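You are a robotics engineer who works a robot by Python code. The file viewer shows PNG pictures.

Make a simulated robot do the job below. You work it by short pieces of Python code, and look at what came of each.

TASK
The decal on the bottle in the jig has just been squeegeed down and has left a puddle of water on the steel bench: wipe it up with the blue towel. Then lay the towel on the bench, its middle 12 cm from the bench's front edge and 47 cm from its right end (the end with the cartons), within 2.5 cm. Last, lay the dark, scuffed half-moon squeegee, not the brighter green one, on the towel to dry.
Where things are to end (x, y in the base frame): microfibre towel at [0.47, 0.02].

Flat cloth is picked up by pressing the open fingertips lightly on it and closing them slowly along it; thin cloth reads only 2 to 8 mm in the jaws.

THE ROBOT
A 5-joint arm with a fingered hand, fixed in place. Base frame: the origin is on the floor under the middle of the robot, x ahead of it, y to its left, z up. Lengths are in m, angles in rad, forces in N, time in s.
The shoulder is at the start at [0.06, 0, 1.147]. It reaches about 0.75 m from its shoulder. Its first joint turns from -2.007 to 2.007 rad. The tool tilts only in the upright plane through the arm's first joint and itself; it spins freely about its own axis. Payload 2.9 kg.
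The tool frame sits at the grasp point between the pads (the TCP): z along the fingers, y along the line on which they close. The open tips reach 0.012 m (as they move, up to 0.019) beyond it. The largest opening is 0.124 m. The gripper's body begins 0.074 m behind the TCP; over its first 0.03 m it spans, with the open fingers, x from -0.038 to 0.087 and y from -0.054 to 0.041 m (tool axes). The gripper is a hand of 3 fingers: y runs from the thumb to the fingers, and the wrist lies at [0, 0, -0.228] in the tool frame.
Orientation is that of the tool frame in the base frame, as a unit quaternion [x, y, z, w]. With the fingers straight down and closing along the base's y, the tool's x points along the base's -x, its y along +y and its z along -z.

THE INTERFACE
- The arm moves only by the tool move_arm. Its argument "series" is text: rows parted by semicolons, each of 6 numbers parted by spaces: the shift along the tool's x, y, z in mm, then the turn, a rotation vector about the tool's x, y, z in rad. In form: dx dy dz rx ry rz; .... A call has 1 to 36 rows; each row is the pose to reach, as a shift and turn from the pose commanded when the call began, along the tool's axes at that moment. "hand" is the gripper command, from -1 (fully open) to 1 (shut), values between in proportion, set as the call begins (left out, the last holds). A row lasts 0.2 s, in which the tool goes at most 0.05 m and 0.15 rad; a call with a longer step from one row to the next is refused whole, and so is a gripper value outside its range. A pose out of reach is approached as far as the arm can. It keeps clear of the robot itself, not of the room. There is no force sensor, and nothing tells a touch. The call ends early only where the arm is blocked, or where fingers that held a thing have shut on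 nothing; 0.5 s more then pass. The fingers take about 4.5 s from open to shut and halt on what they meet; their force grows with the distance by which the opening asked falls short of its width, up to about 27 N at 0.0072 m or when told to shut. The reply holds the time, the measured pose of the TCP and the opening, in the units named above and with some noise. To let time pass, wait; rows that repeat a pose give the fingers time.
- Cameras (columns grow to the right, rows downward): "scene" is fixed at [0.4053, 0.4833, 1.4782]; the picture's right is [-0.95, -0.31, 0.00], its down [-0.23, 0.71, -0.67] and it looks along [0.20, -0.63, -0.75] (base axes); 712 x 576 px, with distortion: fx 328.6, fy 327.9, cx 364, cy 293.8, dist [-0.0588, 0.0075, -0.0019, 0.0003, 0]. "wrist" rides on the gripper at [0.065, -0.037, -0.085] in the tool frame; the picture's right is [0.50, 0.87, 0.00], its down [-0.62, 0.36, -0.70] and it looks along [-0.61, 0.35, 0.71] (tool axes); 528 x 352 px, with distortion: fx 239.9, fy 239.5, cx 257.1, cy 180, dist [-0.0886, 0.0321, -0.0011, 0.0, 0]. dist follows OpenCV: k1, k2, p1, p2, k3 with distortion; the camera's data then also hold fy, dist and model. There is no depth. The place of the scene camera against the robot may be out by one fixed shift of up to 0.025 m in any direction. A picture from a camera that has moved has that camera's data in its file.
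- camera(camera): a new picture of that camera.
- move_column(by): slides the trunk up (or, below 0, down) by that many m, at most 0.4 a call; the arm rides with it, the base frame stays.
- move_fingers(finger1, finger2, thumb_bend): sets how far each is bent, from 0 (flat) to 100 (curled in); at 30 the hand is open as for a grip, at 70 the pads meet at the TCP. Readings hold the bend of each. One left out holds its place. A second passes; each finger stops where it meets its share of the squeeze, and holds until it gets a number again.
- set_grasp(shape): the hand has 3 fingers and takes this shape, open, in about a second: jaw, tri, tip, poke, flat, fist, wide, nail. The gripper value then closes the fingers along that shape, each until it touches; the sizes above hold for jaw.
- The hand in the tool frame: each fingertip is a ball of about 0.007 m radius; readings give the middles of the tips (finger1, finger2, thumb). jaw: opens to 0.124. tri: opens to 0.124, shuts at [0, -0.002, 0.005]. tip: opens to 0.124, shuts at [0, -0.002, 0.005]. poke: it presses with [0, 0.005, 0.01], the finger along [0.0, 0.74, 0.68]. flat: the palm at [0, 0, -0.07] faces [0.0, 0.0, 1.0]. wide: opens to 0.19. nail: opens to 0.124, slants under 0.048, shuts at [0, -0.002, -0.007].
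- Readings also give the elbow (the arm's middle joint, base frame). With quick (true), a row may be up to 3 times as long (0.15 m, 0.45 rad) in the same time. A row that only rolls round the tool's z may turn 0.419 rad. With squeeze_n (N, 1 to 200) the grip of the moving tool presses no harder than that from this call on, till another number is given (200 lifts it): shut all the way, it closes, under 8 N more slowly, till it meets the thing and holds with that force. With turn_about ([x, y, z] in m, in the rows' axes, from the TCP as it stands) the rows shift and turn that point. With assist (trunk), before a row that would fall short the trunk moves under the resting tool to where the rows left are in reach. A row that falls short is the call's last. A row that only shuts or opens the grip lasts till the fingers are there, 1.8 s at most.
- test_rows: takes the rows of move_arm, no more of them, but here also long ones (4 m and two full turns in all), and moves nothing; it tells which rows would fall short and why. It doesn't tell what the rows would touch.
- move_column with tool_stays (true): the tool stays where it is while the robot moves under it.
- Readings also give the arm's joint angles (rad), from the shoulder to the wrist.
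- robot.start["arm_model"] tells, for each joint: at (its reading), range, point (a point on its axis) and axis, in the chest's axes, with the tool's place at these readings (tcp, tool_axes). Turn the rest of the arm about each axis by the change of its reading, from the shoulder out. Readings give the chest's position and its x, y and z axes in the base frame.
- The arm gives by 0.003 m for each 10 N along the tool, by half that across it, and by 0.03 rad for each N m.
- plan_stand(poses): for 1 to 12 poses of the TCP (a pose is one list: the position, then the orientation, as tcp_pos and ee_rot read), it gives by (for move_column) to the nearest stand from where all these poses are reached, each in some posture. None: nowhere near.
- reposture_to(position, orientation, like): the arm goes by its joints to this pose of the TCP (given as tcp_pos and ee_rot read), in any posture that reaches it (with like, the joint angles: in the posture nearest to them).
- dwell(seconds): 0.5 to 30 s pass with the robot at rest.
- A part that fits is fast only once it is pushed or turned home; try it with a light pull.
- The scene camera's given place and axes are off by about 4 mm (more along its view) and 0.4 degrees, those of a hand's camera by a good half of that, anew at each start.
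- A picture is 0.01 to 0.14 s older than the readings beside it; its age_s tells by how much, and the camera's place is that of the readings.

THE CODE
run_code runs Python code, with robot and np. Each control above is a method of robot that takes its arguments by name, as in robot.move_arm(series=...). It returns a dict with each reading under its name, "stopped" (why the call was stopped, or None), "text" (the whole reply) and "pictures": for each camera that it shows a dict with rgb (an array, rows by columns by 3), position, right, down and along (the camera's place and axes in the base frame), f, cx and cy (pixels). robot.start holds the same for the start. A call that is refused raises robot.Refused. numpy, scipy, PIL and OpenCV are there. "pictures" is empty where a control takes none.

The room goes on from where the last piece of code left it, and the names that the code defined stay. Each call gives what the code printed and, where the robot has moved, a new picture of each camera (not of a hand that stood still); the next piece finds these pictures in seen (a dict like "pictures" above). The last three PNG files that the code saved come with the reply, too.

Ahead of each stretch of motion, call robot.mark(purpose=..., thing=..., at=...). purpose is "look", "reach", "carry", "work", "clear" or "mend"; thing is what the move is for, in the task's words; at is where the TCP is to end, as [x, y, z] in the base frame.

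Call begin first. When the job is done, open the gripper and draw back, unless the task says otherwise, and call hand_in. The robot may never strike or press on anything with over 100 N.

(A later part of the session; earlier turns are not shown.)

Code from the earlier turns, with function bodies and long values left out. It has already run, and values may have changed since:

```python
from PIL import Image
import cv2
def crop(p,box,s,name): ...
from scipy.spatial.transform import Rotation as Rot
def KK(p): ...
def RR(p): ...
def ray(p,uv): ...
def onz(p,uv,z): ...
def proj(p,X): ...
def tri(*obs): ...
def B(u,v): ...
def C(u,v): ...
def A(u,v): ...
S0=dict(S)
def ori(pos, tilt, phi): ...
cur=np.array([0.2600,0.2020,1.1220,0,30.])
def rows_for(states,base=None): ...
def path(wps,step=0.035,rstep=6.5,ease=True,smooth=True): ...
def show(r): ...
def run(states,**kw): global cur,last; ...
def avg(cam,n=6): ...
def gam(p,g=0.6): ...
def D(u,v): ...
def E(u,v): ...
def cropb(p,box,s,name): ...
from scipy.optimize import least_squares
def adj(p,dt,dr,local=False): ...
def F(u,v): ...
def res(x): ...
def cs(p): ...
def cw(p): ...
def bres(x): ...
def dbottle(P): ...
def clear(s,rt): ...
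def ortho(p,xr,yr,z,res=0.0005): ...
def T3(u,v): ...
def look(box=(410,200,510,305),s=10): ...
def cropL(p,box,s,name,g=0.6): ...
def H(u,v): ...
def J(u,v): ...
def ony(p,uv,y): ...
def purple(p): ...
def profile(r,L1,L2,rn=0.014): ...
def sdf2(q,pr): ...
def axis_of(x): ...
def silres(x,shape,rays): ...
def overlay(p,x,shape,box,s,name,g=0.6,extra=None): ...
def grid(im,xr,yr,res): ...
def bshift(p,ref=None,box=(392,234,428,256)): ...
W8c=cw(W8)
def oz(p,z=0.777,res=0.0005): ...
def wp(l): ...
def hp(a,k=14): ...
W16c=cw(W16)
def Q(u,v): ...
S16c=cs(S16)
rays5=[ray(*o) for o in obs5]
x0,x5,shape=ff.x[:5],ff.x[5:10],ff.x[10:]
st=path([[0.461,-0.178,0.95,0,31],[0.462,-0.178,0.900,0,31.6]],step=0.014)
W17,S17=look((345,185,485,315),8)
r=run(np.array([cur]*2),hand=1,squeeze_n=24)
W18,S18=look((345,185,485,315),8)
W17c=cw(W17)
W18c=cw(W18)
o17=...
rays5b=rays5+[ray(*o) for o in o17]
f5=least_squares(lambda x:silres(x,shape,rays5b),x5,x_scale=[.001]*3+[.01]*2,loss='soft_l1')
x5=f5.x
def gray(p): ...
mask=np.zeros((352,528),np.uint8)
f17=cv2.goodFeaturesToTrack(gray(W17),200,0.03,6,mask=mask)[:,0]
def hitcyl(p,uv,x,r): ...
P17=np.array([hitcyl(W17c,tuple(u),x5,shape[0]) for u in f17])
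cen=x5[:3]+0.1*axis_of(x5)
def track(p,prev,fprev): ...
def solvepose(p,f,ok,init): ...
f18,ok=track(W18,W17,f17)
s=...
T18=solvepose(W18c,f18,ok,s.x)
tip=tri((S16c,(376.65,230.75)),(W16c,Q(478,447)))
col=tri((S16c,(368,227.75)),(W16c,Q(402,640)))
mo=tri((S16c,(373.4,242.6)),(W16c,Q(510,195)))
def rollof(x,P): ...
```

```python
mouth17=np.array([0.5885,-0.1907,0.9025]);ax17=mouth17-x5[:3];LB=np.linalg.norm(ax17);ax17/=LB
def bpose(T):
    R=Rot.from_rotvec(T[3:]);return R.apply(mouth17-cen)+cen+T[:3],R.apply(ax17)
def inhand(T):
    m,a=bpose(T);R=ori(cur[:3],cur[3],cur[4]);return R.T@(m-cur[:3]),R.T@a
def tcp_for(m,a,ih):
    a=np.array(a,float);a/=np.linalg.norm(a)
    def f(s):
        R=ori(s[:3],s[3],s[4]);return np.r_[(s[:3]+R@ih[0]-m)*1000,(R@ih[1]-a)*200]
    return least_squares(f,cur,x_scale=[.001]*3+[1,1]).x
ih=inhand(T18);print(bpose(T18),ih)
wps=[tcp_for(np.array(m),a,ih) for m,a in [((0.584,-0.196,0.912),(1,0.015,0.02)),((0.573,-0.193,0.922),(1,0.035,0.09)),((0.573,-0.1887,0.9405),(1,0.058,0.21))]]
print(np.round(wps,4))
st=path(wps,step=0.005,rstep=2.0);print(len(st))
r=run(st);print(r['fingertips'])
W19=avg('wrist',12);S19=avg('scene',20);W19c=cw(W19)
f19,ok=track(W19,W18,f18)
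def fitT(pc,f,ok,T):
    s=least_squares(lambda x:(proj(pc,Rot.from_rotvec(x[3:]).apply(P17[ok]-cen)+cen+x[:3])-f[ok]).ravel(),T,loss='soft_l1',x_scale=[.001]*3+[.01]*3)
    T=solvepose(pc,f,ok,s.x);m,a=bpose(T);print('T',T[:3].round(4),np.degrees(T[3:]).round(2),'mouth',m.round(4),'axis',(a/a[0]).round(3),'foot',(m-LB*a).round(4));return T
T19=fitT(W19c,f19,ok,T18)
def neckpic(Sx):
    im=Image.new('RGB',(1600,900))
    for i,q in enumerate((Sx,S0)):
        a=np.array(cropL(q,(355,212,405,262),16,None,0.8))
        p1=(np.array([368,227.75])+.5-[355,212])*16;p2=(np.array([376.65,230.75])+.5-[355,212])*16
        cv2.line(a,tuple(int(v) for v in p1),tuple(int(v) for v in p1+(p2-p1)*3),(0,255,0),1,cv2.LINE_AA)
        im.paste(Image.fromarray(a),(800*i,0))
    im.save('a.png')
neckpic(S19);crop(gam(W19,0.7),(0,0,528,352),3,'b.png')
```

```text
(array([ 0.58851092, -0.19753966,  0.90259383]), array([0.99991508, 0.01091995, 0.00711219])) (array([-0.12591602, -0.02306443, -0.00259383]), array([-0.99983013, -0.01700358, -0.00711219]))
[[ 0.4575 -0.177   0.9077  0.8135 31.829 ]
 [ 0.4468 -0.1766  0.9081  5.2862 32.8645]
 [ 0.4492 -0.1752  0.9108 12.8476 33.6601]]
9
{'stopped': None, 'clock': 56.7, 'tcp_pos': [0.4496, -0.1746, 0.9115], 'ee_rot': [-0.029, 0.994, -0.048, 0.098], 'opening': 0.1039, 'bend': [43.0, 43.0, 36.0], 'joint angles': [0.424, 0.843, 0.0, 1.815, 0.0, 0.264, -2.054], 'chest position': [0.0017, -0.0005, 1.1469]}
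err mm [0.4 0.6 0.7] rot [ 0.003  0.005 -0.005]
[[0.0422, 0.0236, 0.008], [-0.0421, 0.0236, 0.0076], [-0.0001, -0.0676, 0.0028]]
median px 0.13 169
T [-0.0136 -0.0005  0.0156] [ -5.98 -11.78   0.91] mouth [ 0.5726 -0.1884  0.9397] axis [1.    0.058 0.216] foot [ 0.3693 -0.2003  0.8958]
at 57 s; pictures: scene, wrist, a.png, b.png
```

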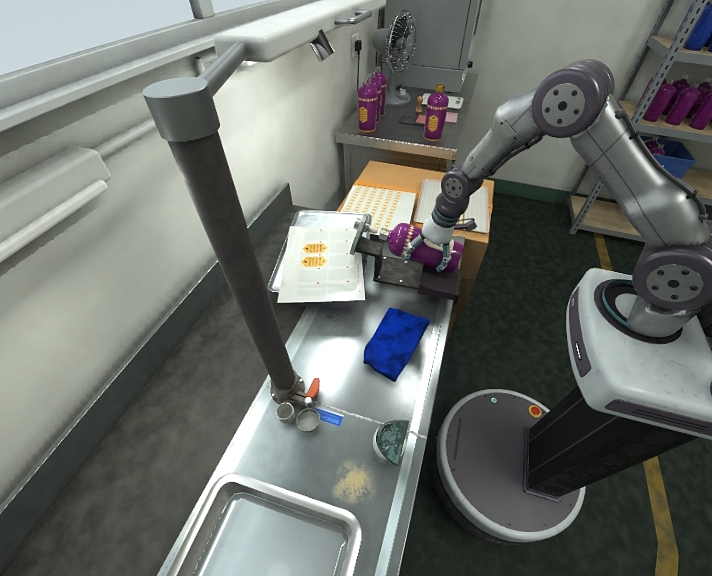

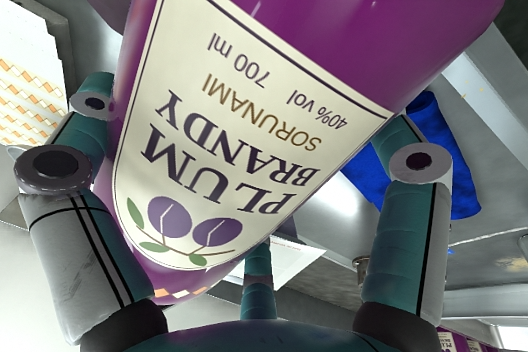

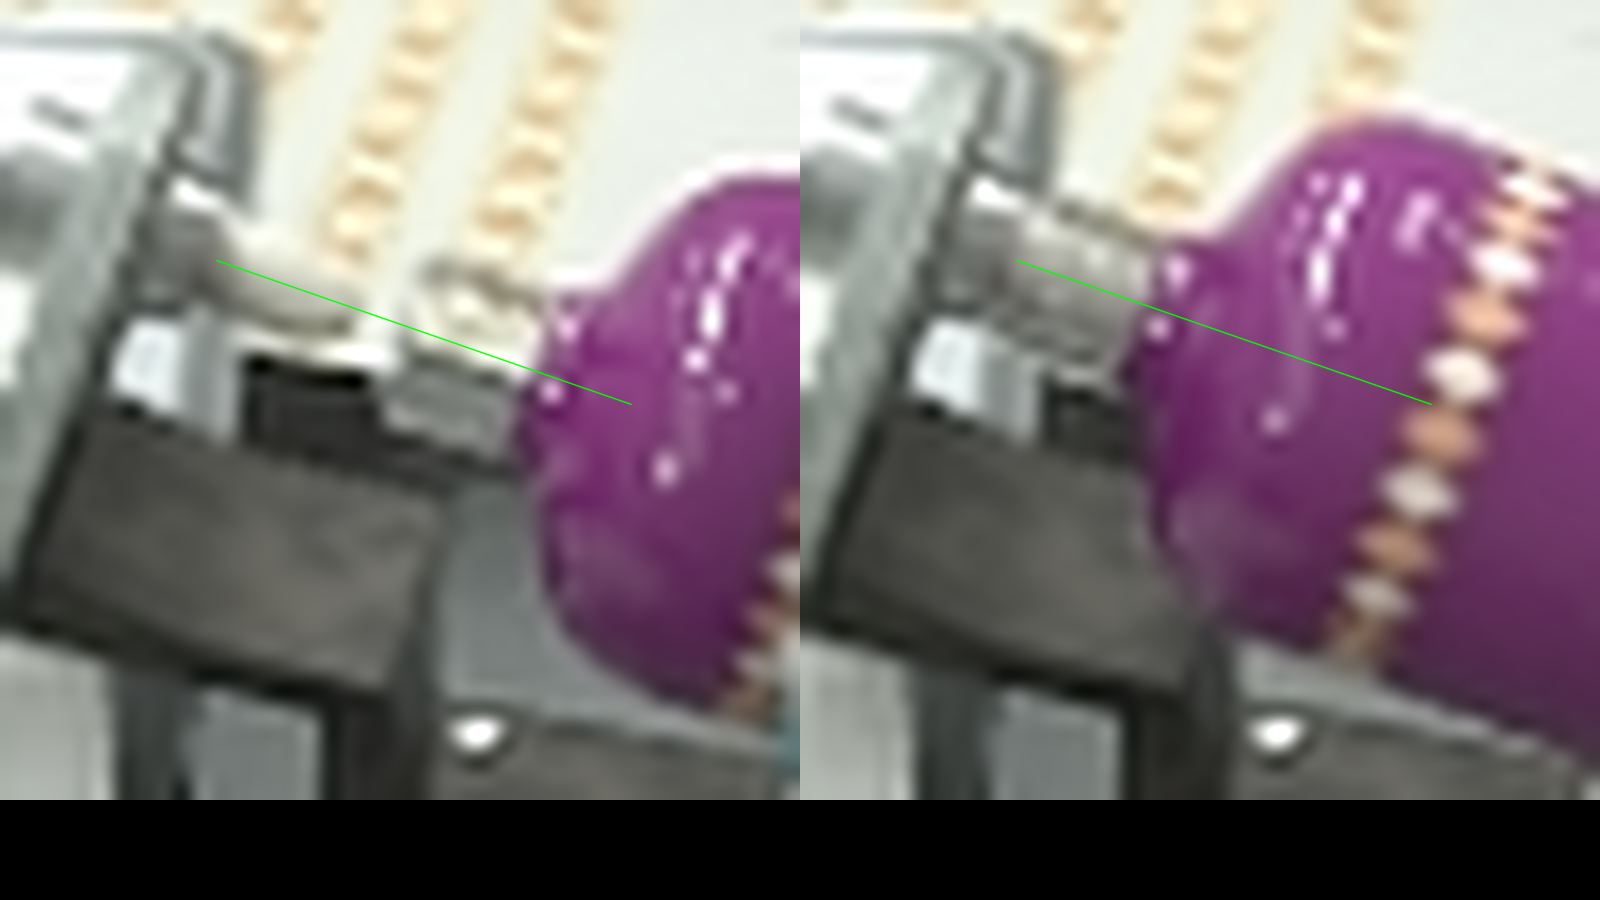

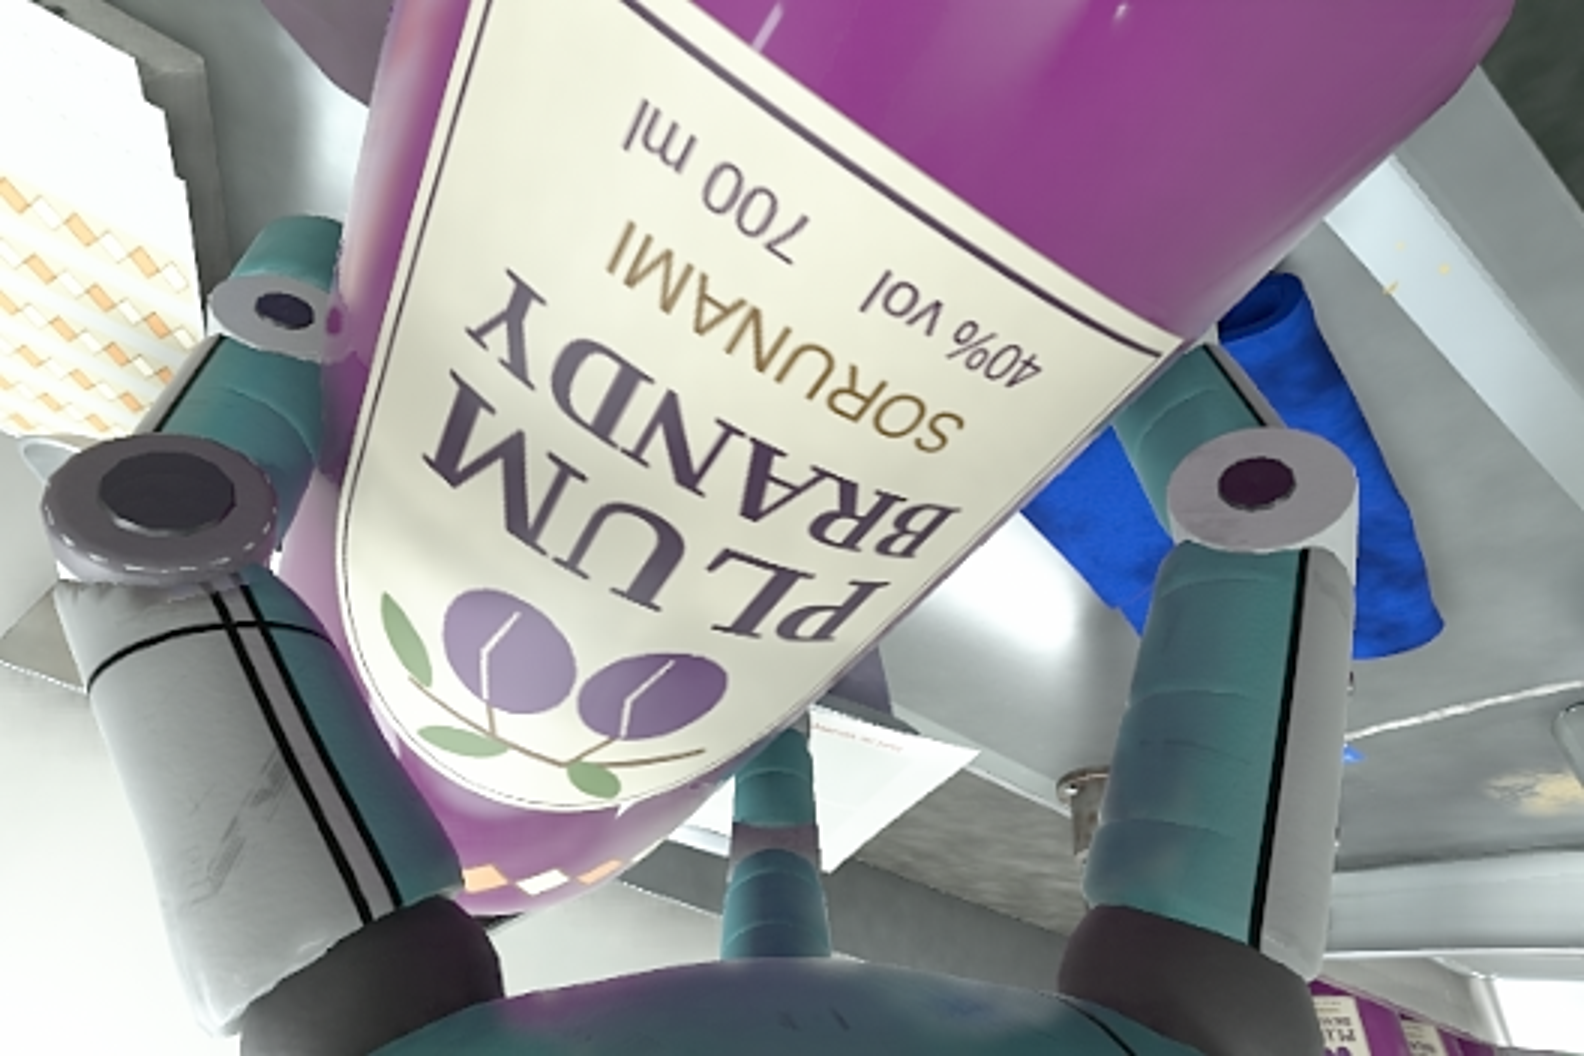

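```python
robot.mark(purpose='mend',thing='bottle in the jig',at=[0.481,-0.172,0.914])
ih=inhand(T19)
st=path([tcp_for(np.array((0.590,-0.1873,0.9445)),(1,0.058,0.225),ih)],step=0.003,ease=False)
r=run(st);print(r['fingertips'])
W20=avg('wrist',8);S20=avg('scene',12)
f20,ok=track(W20,W19,f19);T20=fitT(cw(W20),f20,ok,T19);print('slip px',np.median(f20-f19,0))
neckpic(S20)
```

```text
{'stopped': None, 'clock': 58.4, 'tcp_pos': [0.4675, -0.1721, 0.9145], 'ee_rot': [-0.03, 0.993, -0.048, 0.104], 'opening': 0.104, 'bend': [43.0, 43.0, 36.0], 'joint angles': [0.403, 0.859, 0.0, 1.742, 0.0, 0.311, -2.035], 'chest position': [0.0022, -0.0, 1.1466]}
err mm [ 0.7  1.9 -0. ] rot [ 0.002  0.002 -0.003]
[[0.0422, 0.0236, 0.008], [-0.0421, 0.0236, 0.0076], [-0.0001, -0.0676, 0.0028]]
median px 0.13 169
T [0.0042 0.0013 0.0215] [ -6.06 -12.14   0.91] mouth [ 0.5902 -0.1865  0.9463] axis [1.    0.059 0.222] foot [ 0.3872 -0.1985  0.9011]
slip px [-0.08312988  0.1678009 ]
at 58 s; pictures: scene, wrist, a.png
```

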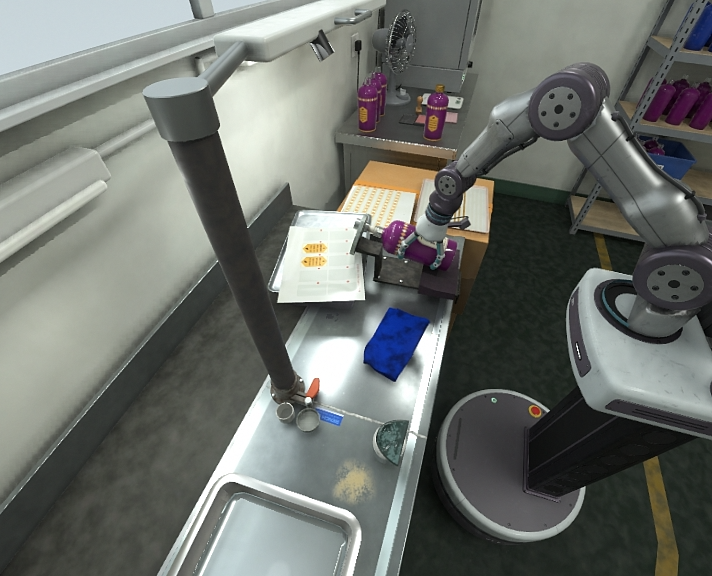

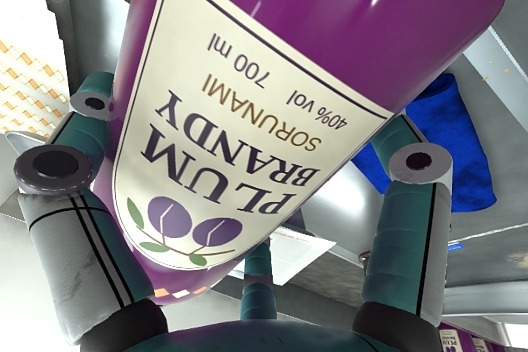

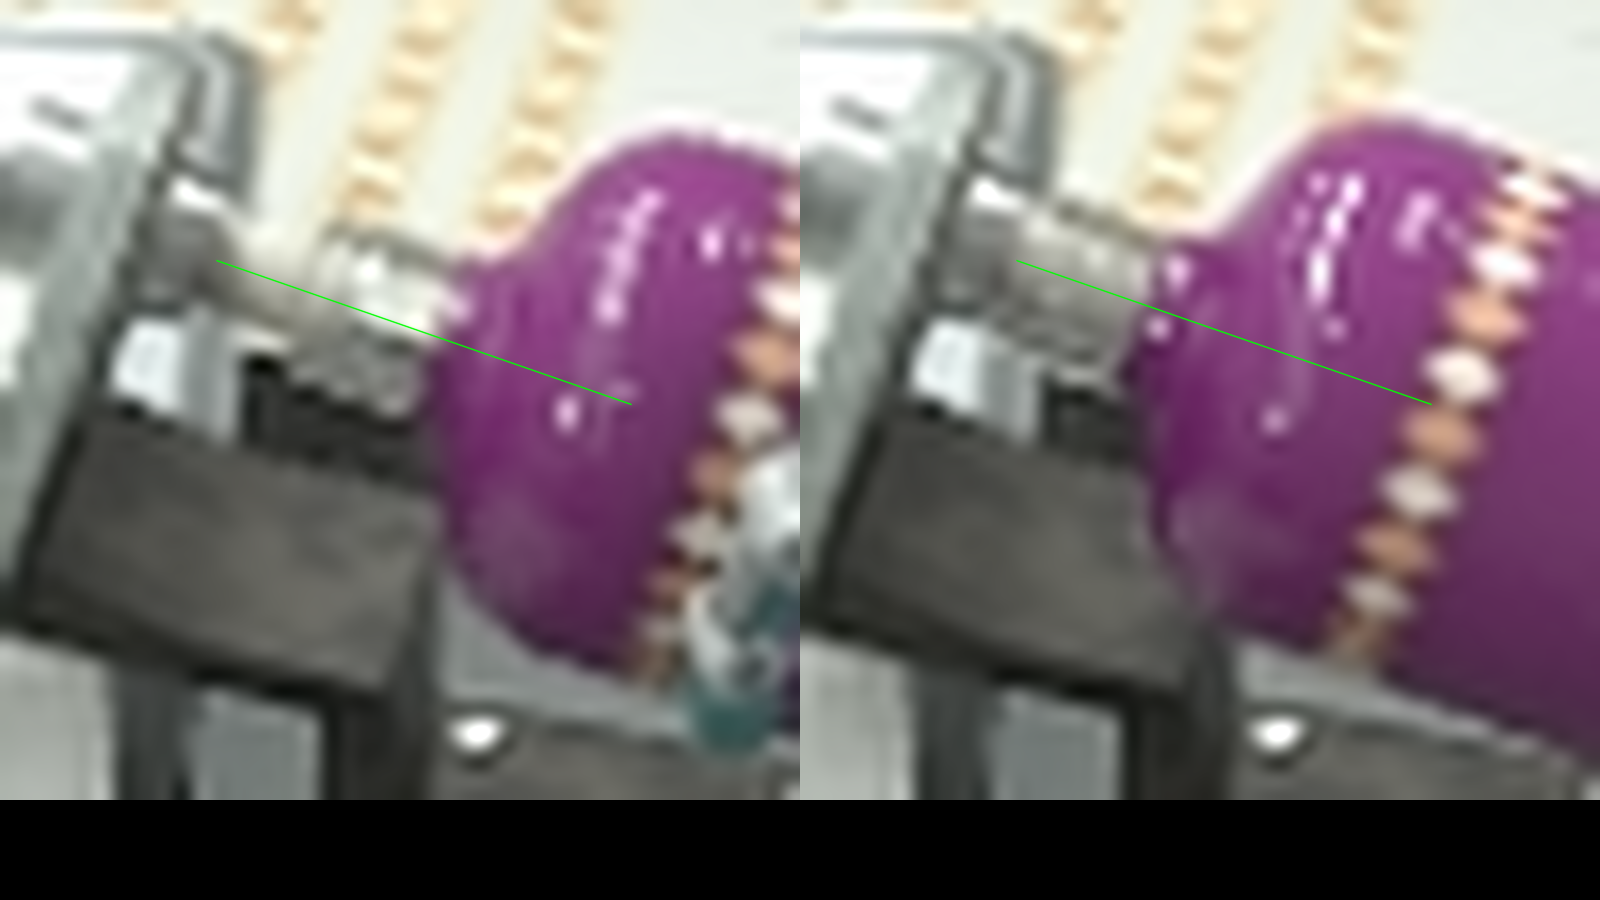

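```python
st=path([tcp_for(np.array((0.6055,-0.1868,0.9475)),(1,0.058,0.245),ih),tcp_for(np.array((0.606,-0.1868,0.9475)),(1,0.058,0.262),ih)],step=0.003,rstep=0.6,ease=False)
r=run(st);print(r['fingertips'])
W21=avg('wrist',8);S21=avg('scene',12)
f21,ok=track(W21,W20,f20);T21=fitT(cw(W21),f21,ok,T20);print('slip px',np.median(f21-f20,0))
neckpic(S21)
im=Image.new('RGB',(1680,780));im.paste(cropL(S21,(355,195,475,305),7,None),(0,0));im.paste(cropL(S0,(355,195,475,305),7,None),(840,0));im.save('b.png')
# pad profile from its right end, seen in three wrist pictures
print(tri((W16c,T3(440,58)),(W17c,T3(265,125)),(W19c,T3(332,85))),tri((W16c,T3(400,8)),(W17c,T3(175,22))))
print(tri((W8c,T3(162,422)),(S16c,(345+590/8-.5,185+805/8-.5))),tri((W8c,T3(133,212)),(S16c,(345+720/8-.5,185+845/8-.5))))
```

```text
{'stopped': None, 'clock': 60.3, 'tcp_pos': [0.4835, -0.1732, 0.9137], 'ee_rot': [-0.03, 0.991, -0.054, 0.12], 'opening': 0.104, 'bend': [43.0, 43.0, 36.0], 'joint angles': [0.391, 0.883, 0.0, 1.696, 0.0, 0.297, -2.023], 'chest position': [0.0022, -0.0, 1.1466]}
err mm [-0.5  0.3  0.6] rot [0.    0.005 0.001]
[[0.0422, 0.0236, 0.008], [-0.0421, 0.0236, 0.0076], [-0.0001, -0.0676, 0.0028]]
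median px 0.14 169
T [0.0194 0.0006 0.0201] [ -6.6  -14.09   1.04] mouth [ 0.6047 -0.1867  0.9484] axis [1.    0.065 0.258] foot [ 0.4033 -0.1997  0.8965]
slip px [-0.10488892  0.13774109]
(array([ 0.4673, -0.2713,  0.8596]), [0.0004, 0.0008, 0.0004]) (array([ 0.4587, -0.2814,  0.864 ]), [0.0009, 0.0009])
(array([ 0.4473, -0.1205,  0.8516]), [0.0001, 0.0001]) (array([ 0.4044, -0.1198,  0.8467]), [0.0009, 0.0009])
at 60 s; pictures: scene, wrist, a.png, b.png
```

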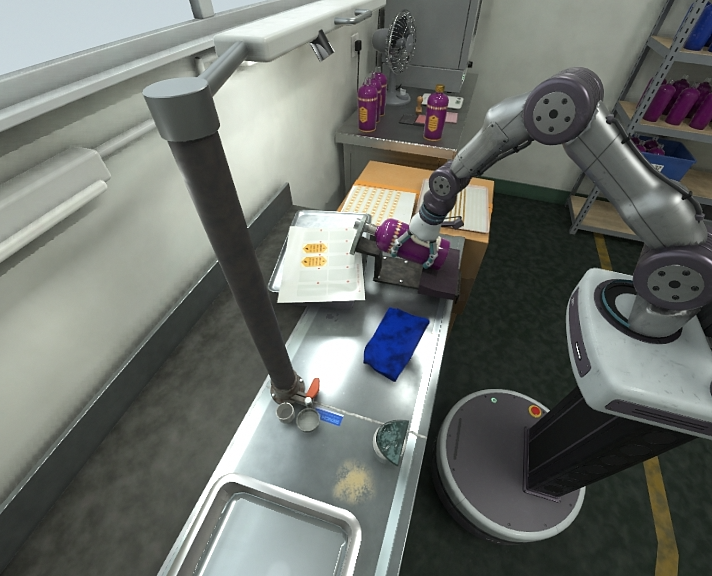

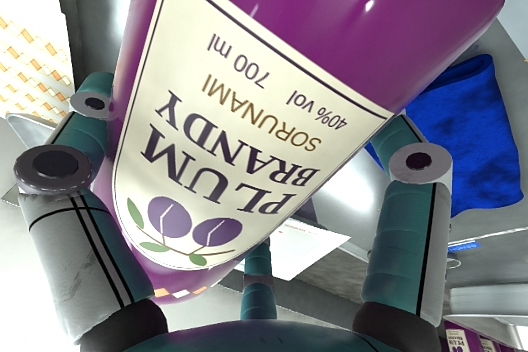

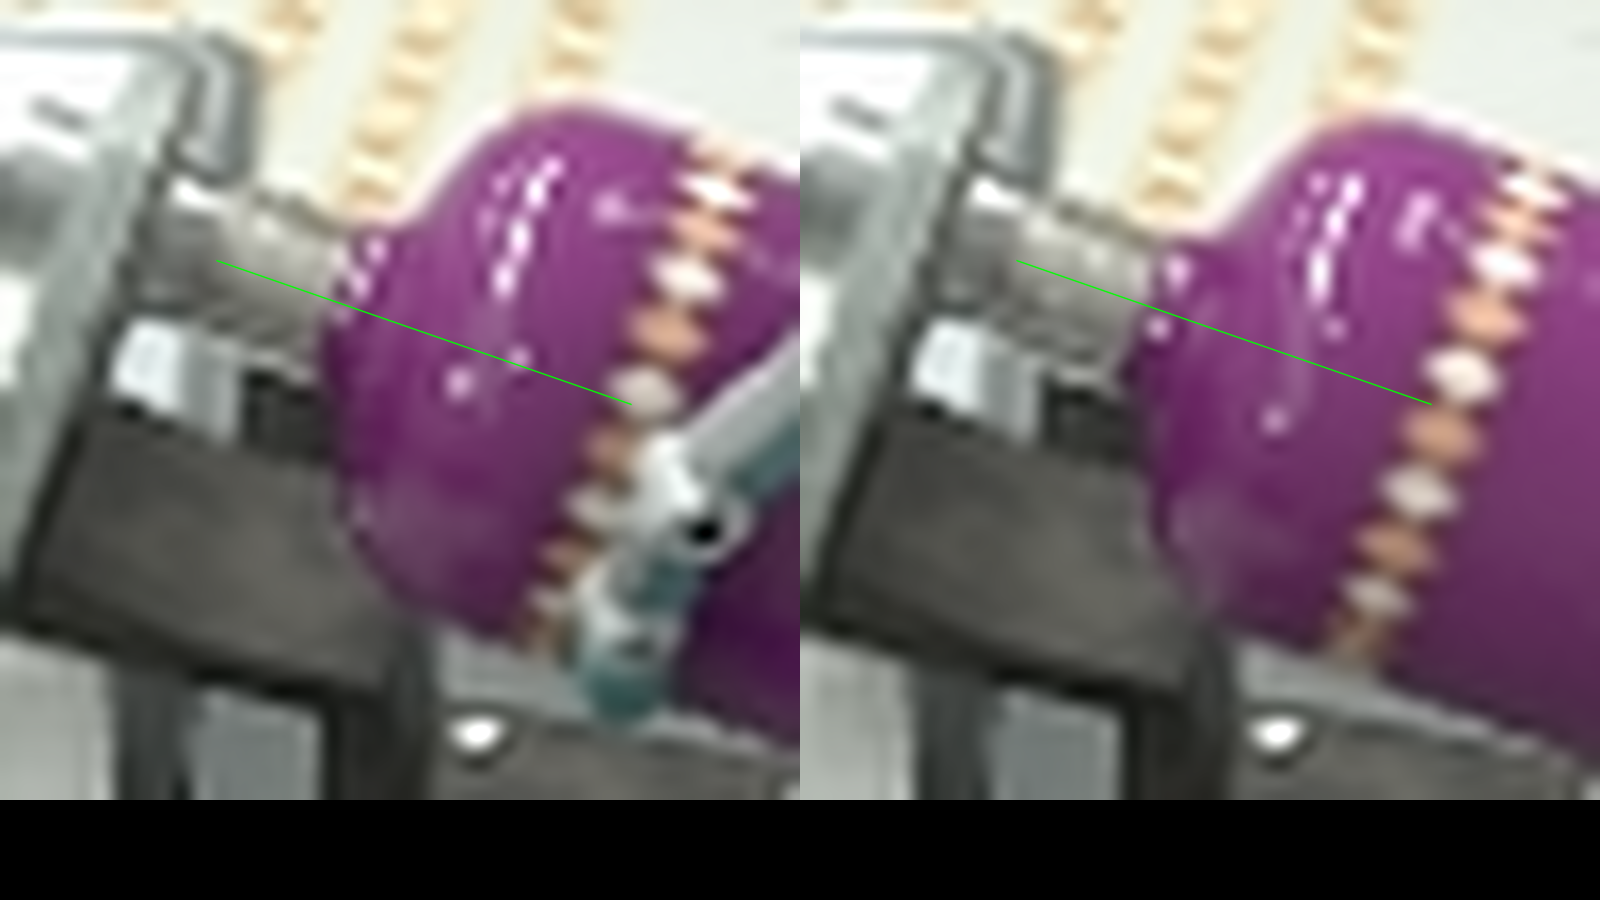

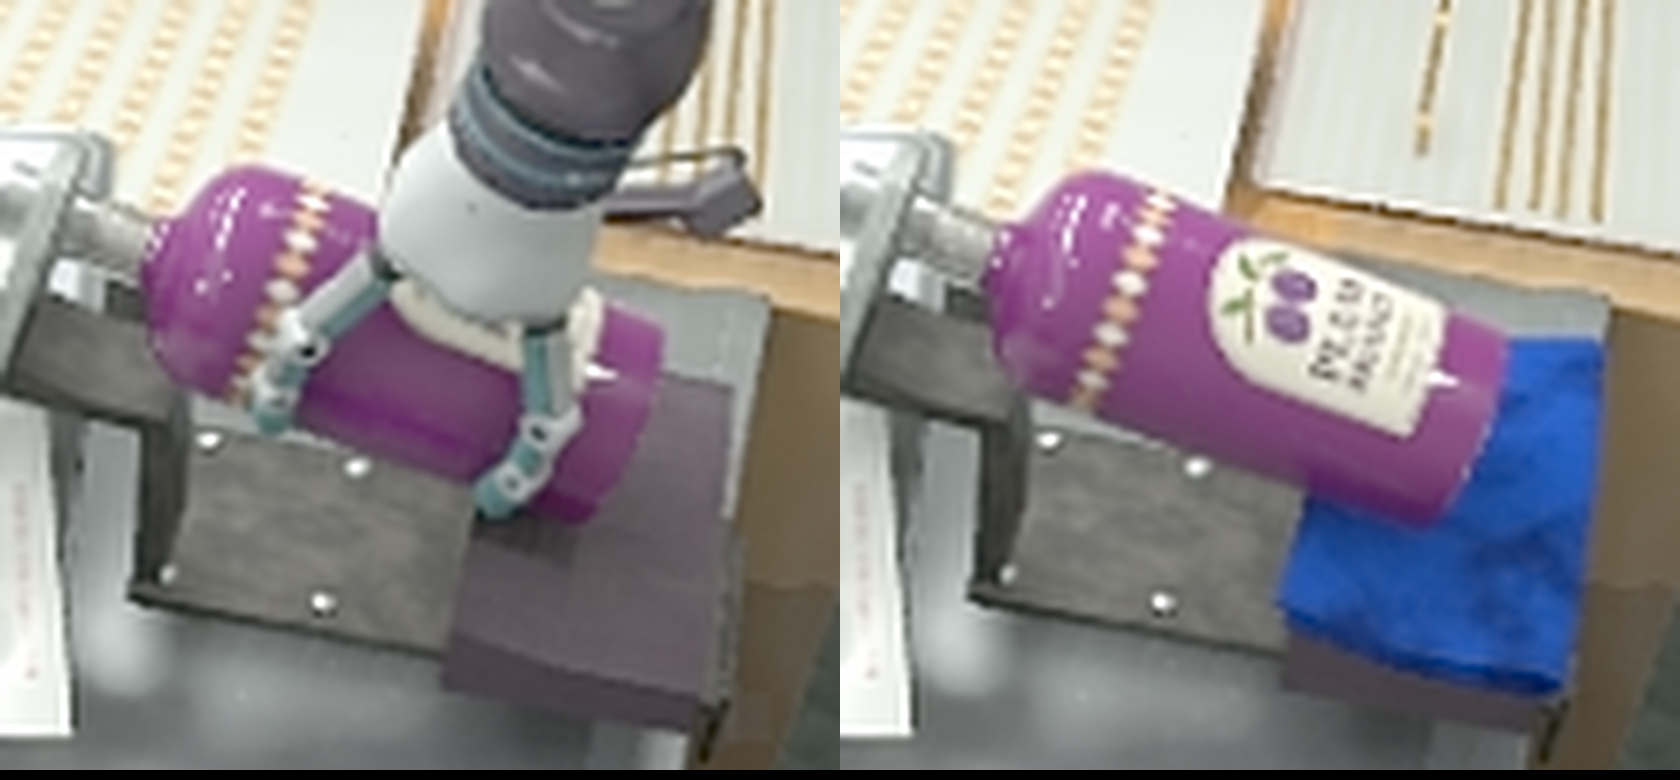

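```python
st=path([tcp_for(np.array((0.6055,-0.1865,0.9462)),(1,0.055,0.28),ih)],step=0.0015,rstep=0.5,ease=False)
r=run(st);print(r['fingertips'])
W22=avg('wrist',8);S22=avg('scene',12)
f22,ok=track(W22,W21,f21);T22=fitT(cw(W22),f22,ok,T21);print('slip px',np.median(f22-f21,0))
im=Image.new('RGB',(1680,780));im.paste(cropL(S22,(355,195,475,305),7,None),(0,0));im.paste(cropL(S0,(355,195,475,305),7,None),(840,0));im.save('b.png')
```

```text
{'stopped': None, 'clock': 61.1, 'tcp_pos': [0.4837, -0.1719, 0.91], 'ee_rot': [-0.027, 0.99, -0.057, 0.129], 'opening': 0.104, 'bend': [43.0, 43.0, 36.0], 'joint angles': [0.387, 0.885, 0.0, 1.721, 0.0, 0.251, -2.011], 'chest position': [0.0021, -0.0, 1.1466]}
err mm [-0.5  0.9  0.4] rot [ 0.001  0.003 -0.   ]
[[0.0422, 0.0236, 0.008], [-0.0421, 0.0236, 0.0076], [-0.0001, -0.0676, 0.0028]]
median px 0.15 169
T [0.0202 0.0014 0.0182] [ -6.94 -15.15   0.56] mouth [ 0.605  -0.1865  0.9485] axis [1.    0.058 0.277] foot [ 0.4046 -0.1983  0.8928]
slip px [ 0.18109131 -0.34238434]
at 61 s; pictures: scene, wrist, b.png
```

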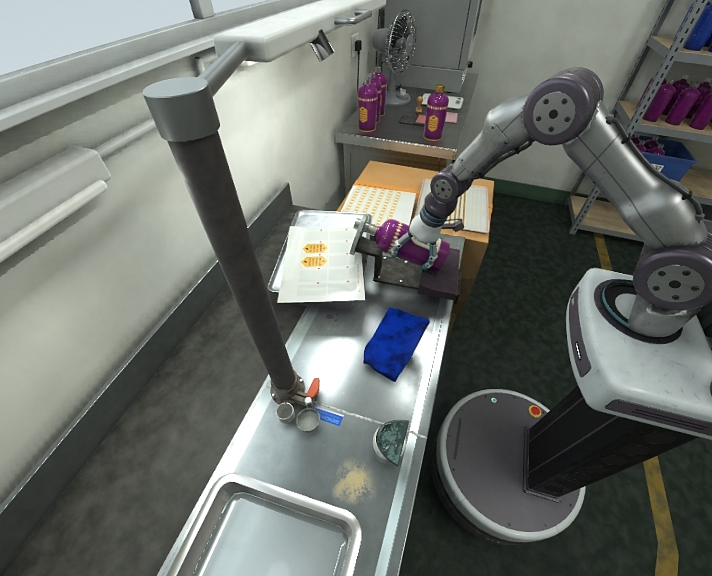

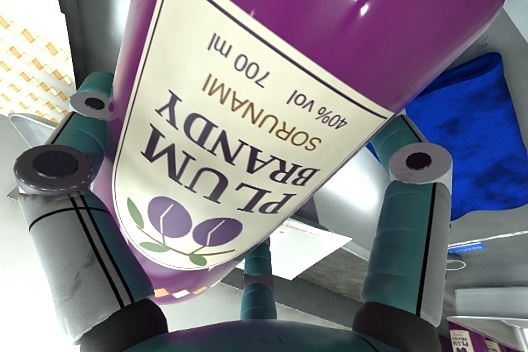

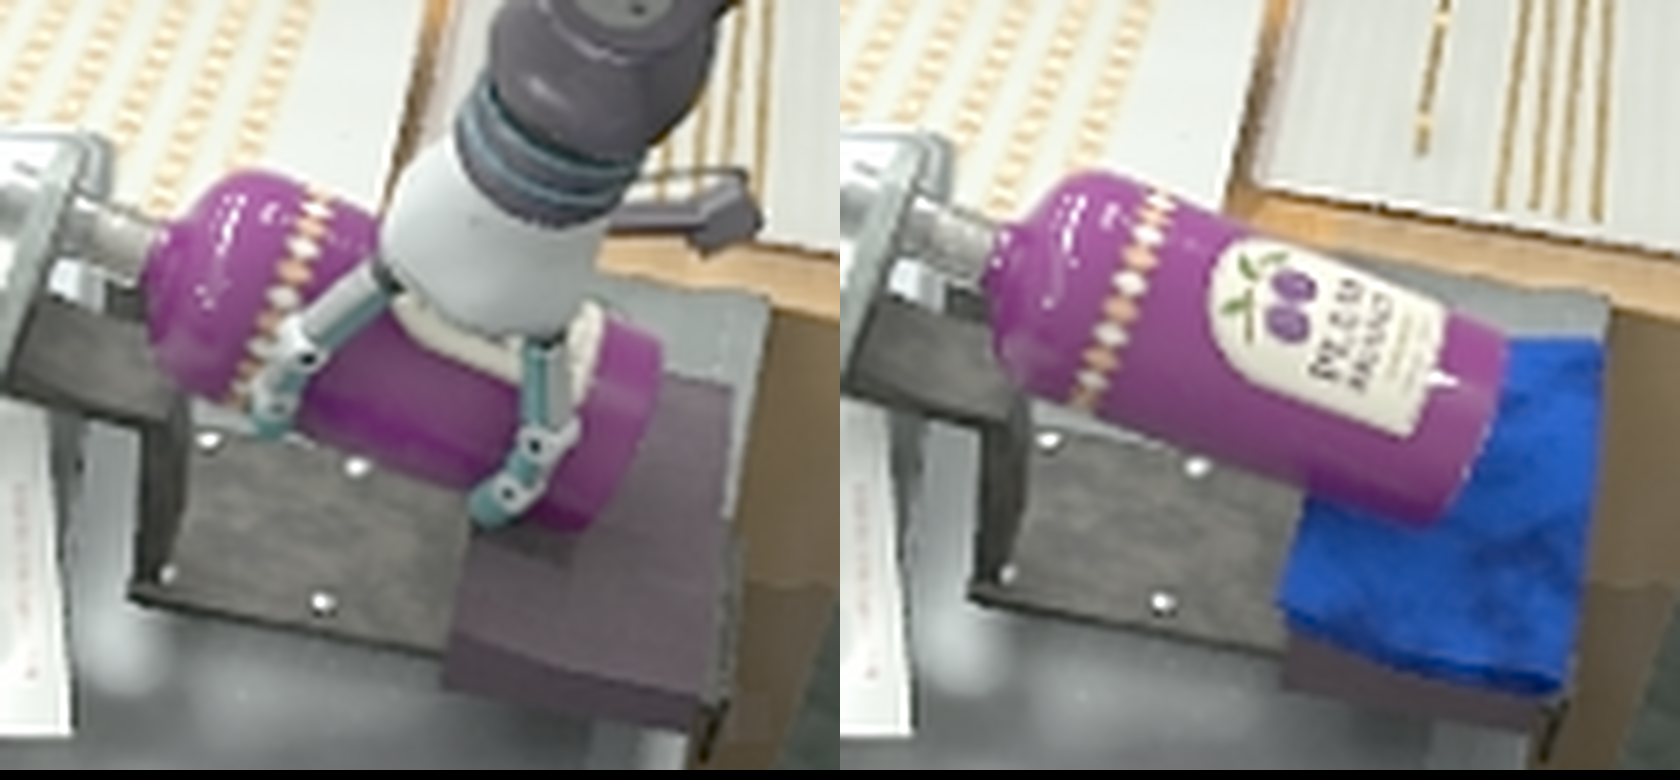

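```python
robot.mark(purpose='clear',thing='bottle in the jig',at=[0.46,-0.165,1.0])
r=run(np.array([cur]),hand=-0.65);print(r['fingertips'])
W23=avg('wrist',8);S23=avg('scene',12)
f23,ok=track(W23,W22,f22);T23=fitT(cw(W23),f23,ok,T22);print('slip px',np.median(f23-f22,0))
im=Image.new('RGB',(1680,780));im.paste(cropL(S23,(355,195,475,305),7,None),(0,0));im.paste(cropL(S0,(355,195,475,305),7,None),(840,0));im.save('b.png')
```

```text
{'stopped': None, 'clock': 63.1, 'tcp_pos': [0.4835, -0.1724, 0.9096], 'ee_rot': [-0.026, 0.99, -0.058, 0.129], 'opening': 0.1559, 'bend': [14.0, 13.0, 6.0], 'joint angles': [0.387, 0.888, 0.0, 1.719, 0.0, 0.248, -2.012], 'chest position': [0.0009, 0.0001, 1.1472]}
err mm [-0.7  0.4 -0. ] rot [-0.001  0.003 -0.003]
[[0.0731, 0.0428, -0.0045], [-0.0742, 0.0421, -0.0051], [-0.0003, -0.0853, -0.0068]]
median px 15.27 139
T [-0.0011  0.0089  0.0128] [ 3.96 -6.34  1.86] mouth [ 0.5866 -0.1787  0.9276] axis [1.    0.058 0.126] foot [ 0.3802 -0.1907  0.9017]
slip px [ 20.373993 -35.94114 ]
at 63 s; pictures: scene, wrist, b.png
```

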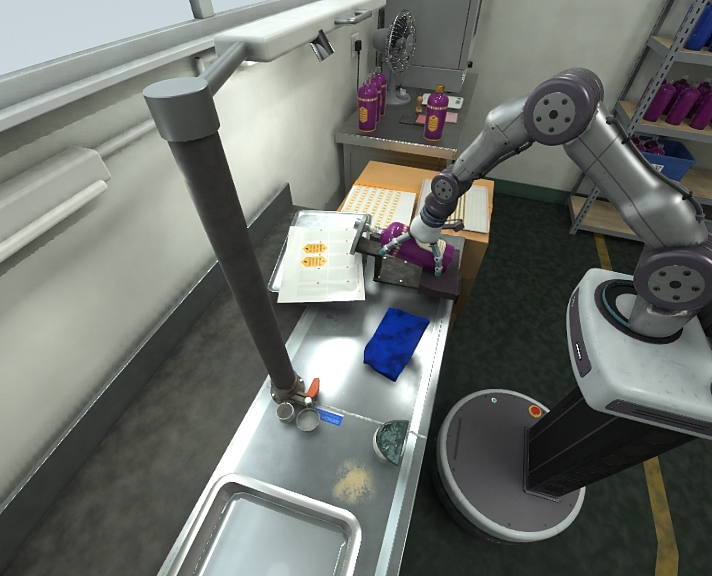

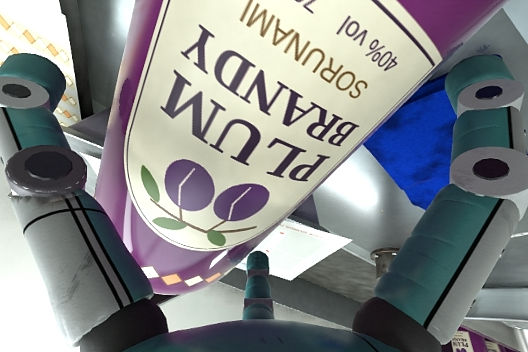

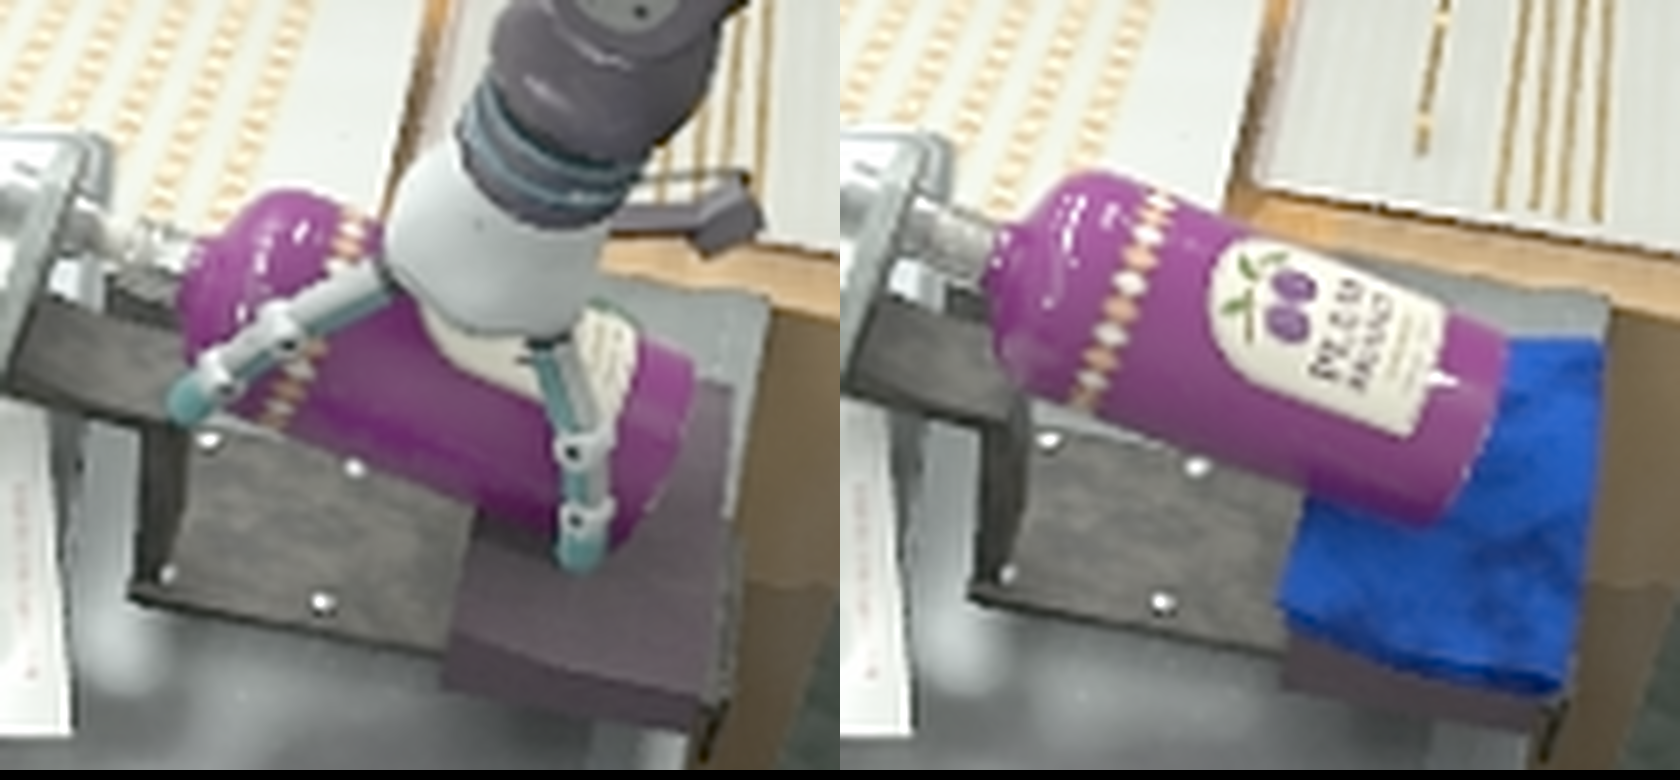

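```python
W24=avg('wrist',8);S24=avg('scene',12)
def render_from17(pc,T):
    # warp W17 onto the predicted view through the cylinder model
    R=Rot.from_rotvec(T[3:]);uu,vv=np.meshgrid(np.arange(528.),np.arange(352.))
    n=cv2.undistortPoints(np.c_[uu.ravel(),vv.ravel()][:,None],KK(pc),np.array(pc['dist'],float))[:,0]
    d=R.inv().apply(np.c_[n,np.ones(len(n))]@RR(pc).T);o=R.inv().apply(pc['position']-cen-T[:3])+cen
    a=axis_of(x5);v=o-x5[:3];vp=v-(v@a)*a;dp=d-np.outer(d@a,a)
    A_=(dp*dp).sum(1);B_=dp@vp;D_=B_*B_-A_*(vp@vp-shape[0]**2)
    X=o+d*((-B_-np.sqrt(np.maximum(D_,0)))/A_)[:,None];q=proj(W17c,X).astype(np.float32);q[D_<0]=-5
    return {'rgb':cv2.remap(W17['rgb'].astype(np.float32),q[:,0].reshape(352,528),q[:,1].reshape(352,528),cv2.INTER_LINEAR)}
def retrack(p,T):
    pc=cw(p)
    for i in range(2):
        ren=render_from17(pc,T);fp=proj(pc,Rot.from_rotvec(T[3:]).apply(P17-cen)+cen+T[:3])
        f,ok=track(p,ren,fp);ok&=(fp[:,1]>8);T=fitT(pc,f,ok,T)
    return T
Tg=T22.copy();Tg[:3]+=[-0.013,-0.001,-0.003]
T23=retrack(W23,Tg);T24=retrack(W24,T23)
neckpic(S24);crop(gam(W24,0.7),(0,0,528,352),2,'b.png')
```

```text
median px 0.22 154
T [0.0081 0.0008 0.0122] [ -7.49 -15.98   0.71] mouth [ 0.5925 -0.1867  0.9439] axis [1.    0.064 0.293] foot [ 0.3929 -0.1994  0.8855]
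median px 0.09 153
T [0.0081 0.0008 0.0122] [ -7.55 -15.98   0.7 ] mouth [ 0.5925 -0.1867  0.9439] axis [1.    0.064 0.293] foot [ 0.3929 -0.1994  0.8855]
median px 0.14 152
T [0.0081 0.0008 0.0122] [ -7.5  -16.     0.71] mouth [ 0.5925 -0.1867  0.9439] axis [1.    0.064 0.293] foot [ 0.3929 -0.1994  0.8855]
median px 0.14 152
T [0.0081 0.0008 0.0122] [ -7.5  -16.     0.71] mouth [ 0.5925 -0.1867  0.9439] axis [1.    0.064 0.293] foot [ 0.3929 -0.1994  0.8855]
at 63 s; pictures: a.png, b.png
```

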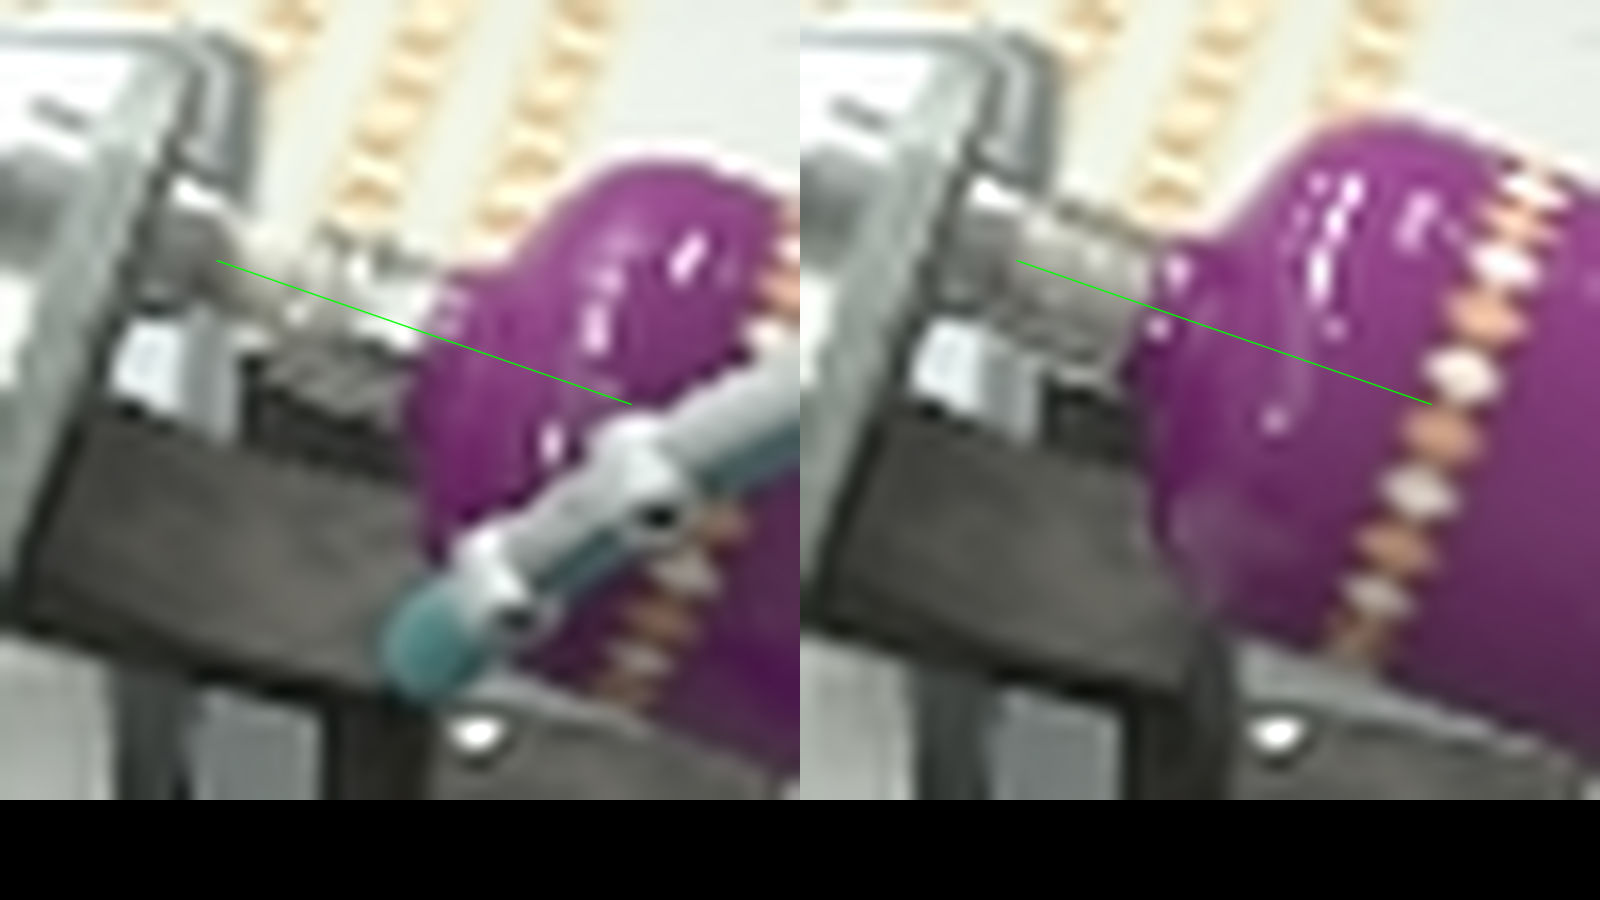

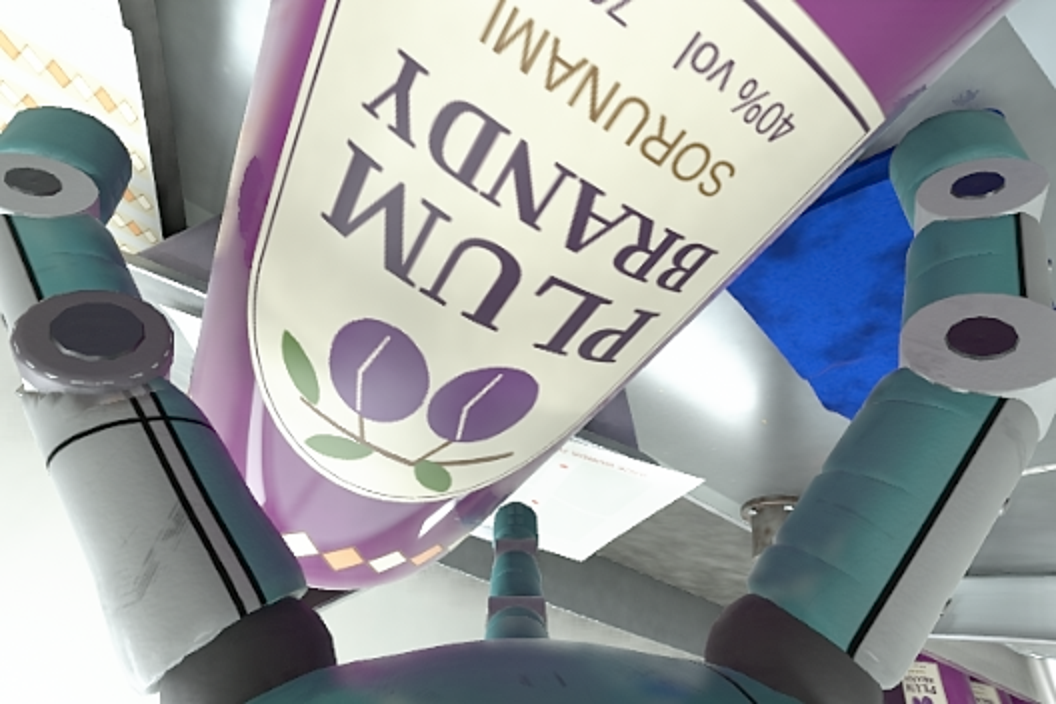

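```python
robot.mark(purpose='mend',thing='bottle in the jig',at=[0.497,-0.172,0.911])
r=run(np.array([cur]*2),hand=1,squeeze_n=12);print(r['fingertips'])
W25=avg('wrist',8);T25=retrack(W25,T24)
m,a=bpose(T25)
if np.linalg.norm(m-bpose(T24)[0])<0.005:
    ih2=inhand(T25)
    goal=tcp_for(np.array((0.6055,-0.1863,0.9468)),(1,0.058,0.305),ih2);print((goal-cur).round(4))
    r=run(path([goal],step=0.003,rstep=0.6,ease=False));print(r['fingertips'])
    W26=avg('wrist',8);Tg=T25.copy();Tg[:3]+=[0.012,0.001,0.002];T26=retrack(W26,Tg)
S26=avg('scene',12)
im=Image.new('RGB',(1680,780));im.paste(cropL(S26,(355,195,475,305),7,None),(0,0));im.paste(cropL(S0,(355,195,475,305),7,None),(840,0));im.save('b.png')
```

```text
{'stopped': None, 'clock': 66.8, 'tcp_pos': [0.4836, -0.1716, 0.9096], 'ee_rot': [-0.027, 0.99, -0.057, 0.129], 'opening': 0.0985, 'bend': [42.0, 42.0, 34.0], 'joint angles': [0.387, 0.888, 0.0, 1.719, 0.0, 0.25, -2.011], 'chest position': [0.001, 0.0002, 1.1472]}
err mm [-0.6  1.2 -0. ] rot [ 0.001  0.003 -0.   ]
[[0.0434, 0.0249, 0.006], [-0.0435, 0.0256, 0.0047], [0.0, -0.0694, 0.0047]]
median px 0.23 153
T [0.0063 0.0005 0.0129] [ -8.85 -16.03   0.39] mouth [ 0.5906 -0.1872  0.9446] axis [1.    0.062 0.293] foot [ 0.391  -0.1995  0.8862]
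median px 0.16 151
T [0.0063 0.0005 0.0129] [ -8.87 -16.02   0.36] mouth [ 0.5907 -0.1873  0.9446] axis [1.    0.061 0.292] foot [ 0.391  -0.1995  0.8862]
[ 0.0153  0.0013  0.001   0.5846 -0.2175]
{'stopped': None, 'clock': 68.4, 'tcp_pos': [0.4966, -0.1713, 0.9126], 'ee_rot': [-0.025, 0.989, -0.056, 0.132], 'opening': 0.0963, 'bend': [43.0, 43.0, 34.0], 'joint angles': [0.375, 0.911, 0.0, 1.646, 0.0, 0.295, -1.997], 'chest position': [-0.0003, 0.0023, 1.1465]}
err mm [-2.9  0.2  1.9] rot [ 0.002  0.008 -0.001]
[[0.0416, 0.0238, 0.0061], [-0.0424, 0.024, 0.0048], [0.0006, -0.0686, 0.0033]]
median px 0.26 152
T [ 0.0179 -0.0005  0.0165] [ -9.02 -15.9    0.32] mouth [ 0.6023 -0.1883  0.948 ] axis [1.    0.061 0.29 ] foot [ 0.4025 -0.2004  0.89  ]
median px 0.15 150
T [ 0.0179 -0.0004  0.0165] [ -8.96 -15.91   0.36] mouth [ 0.6023 -0.1882  0.948 ] axis [1.    0.061 0.29 ] foot [ 0.4025 -0.2004  0.89  ]
at 69 s; pictures: scene, wrist, b.png
```

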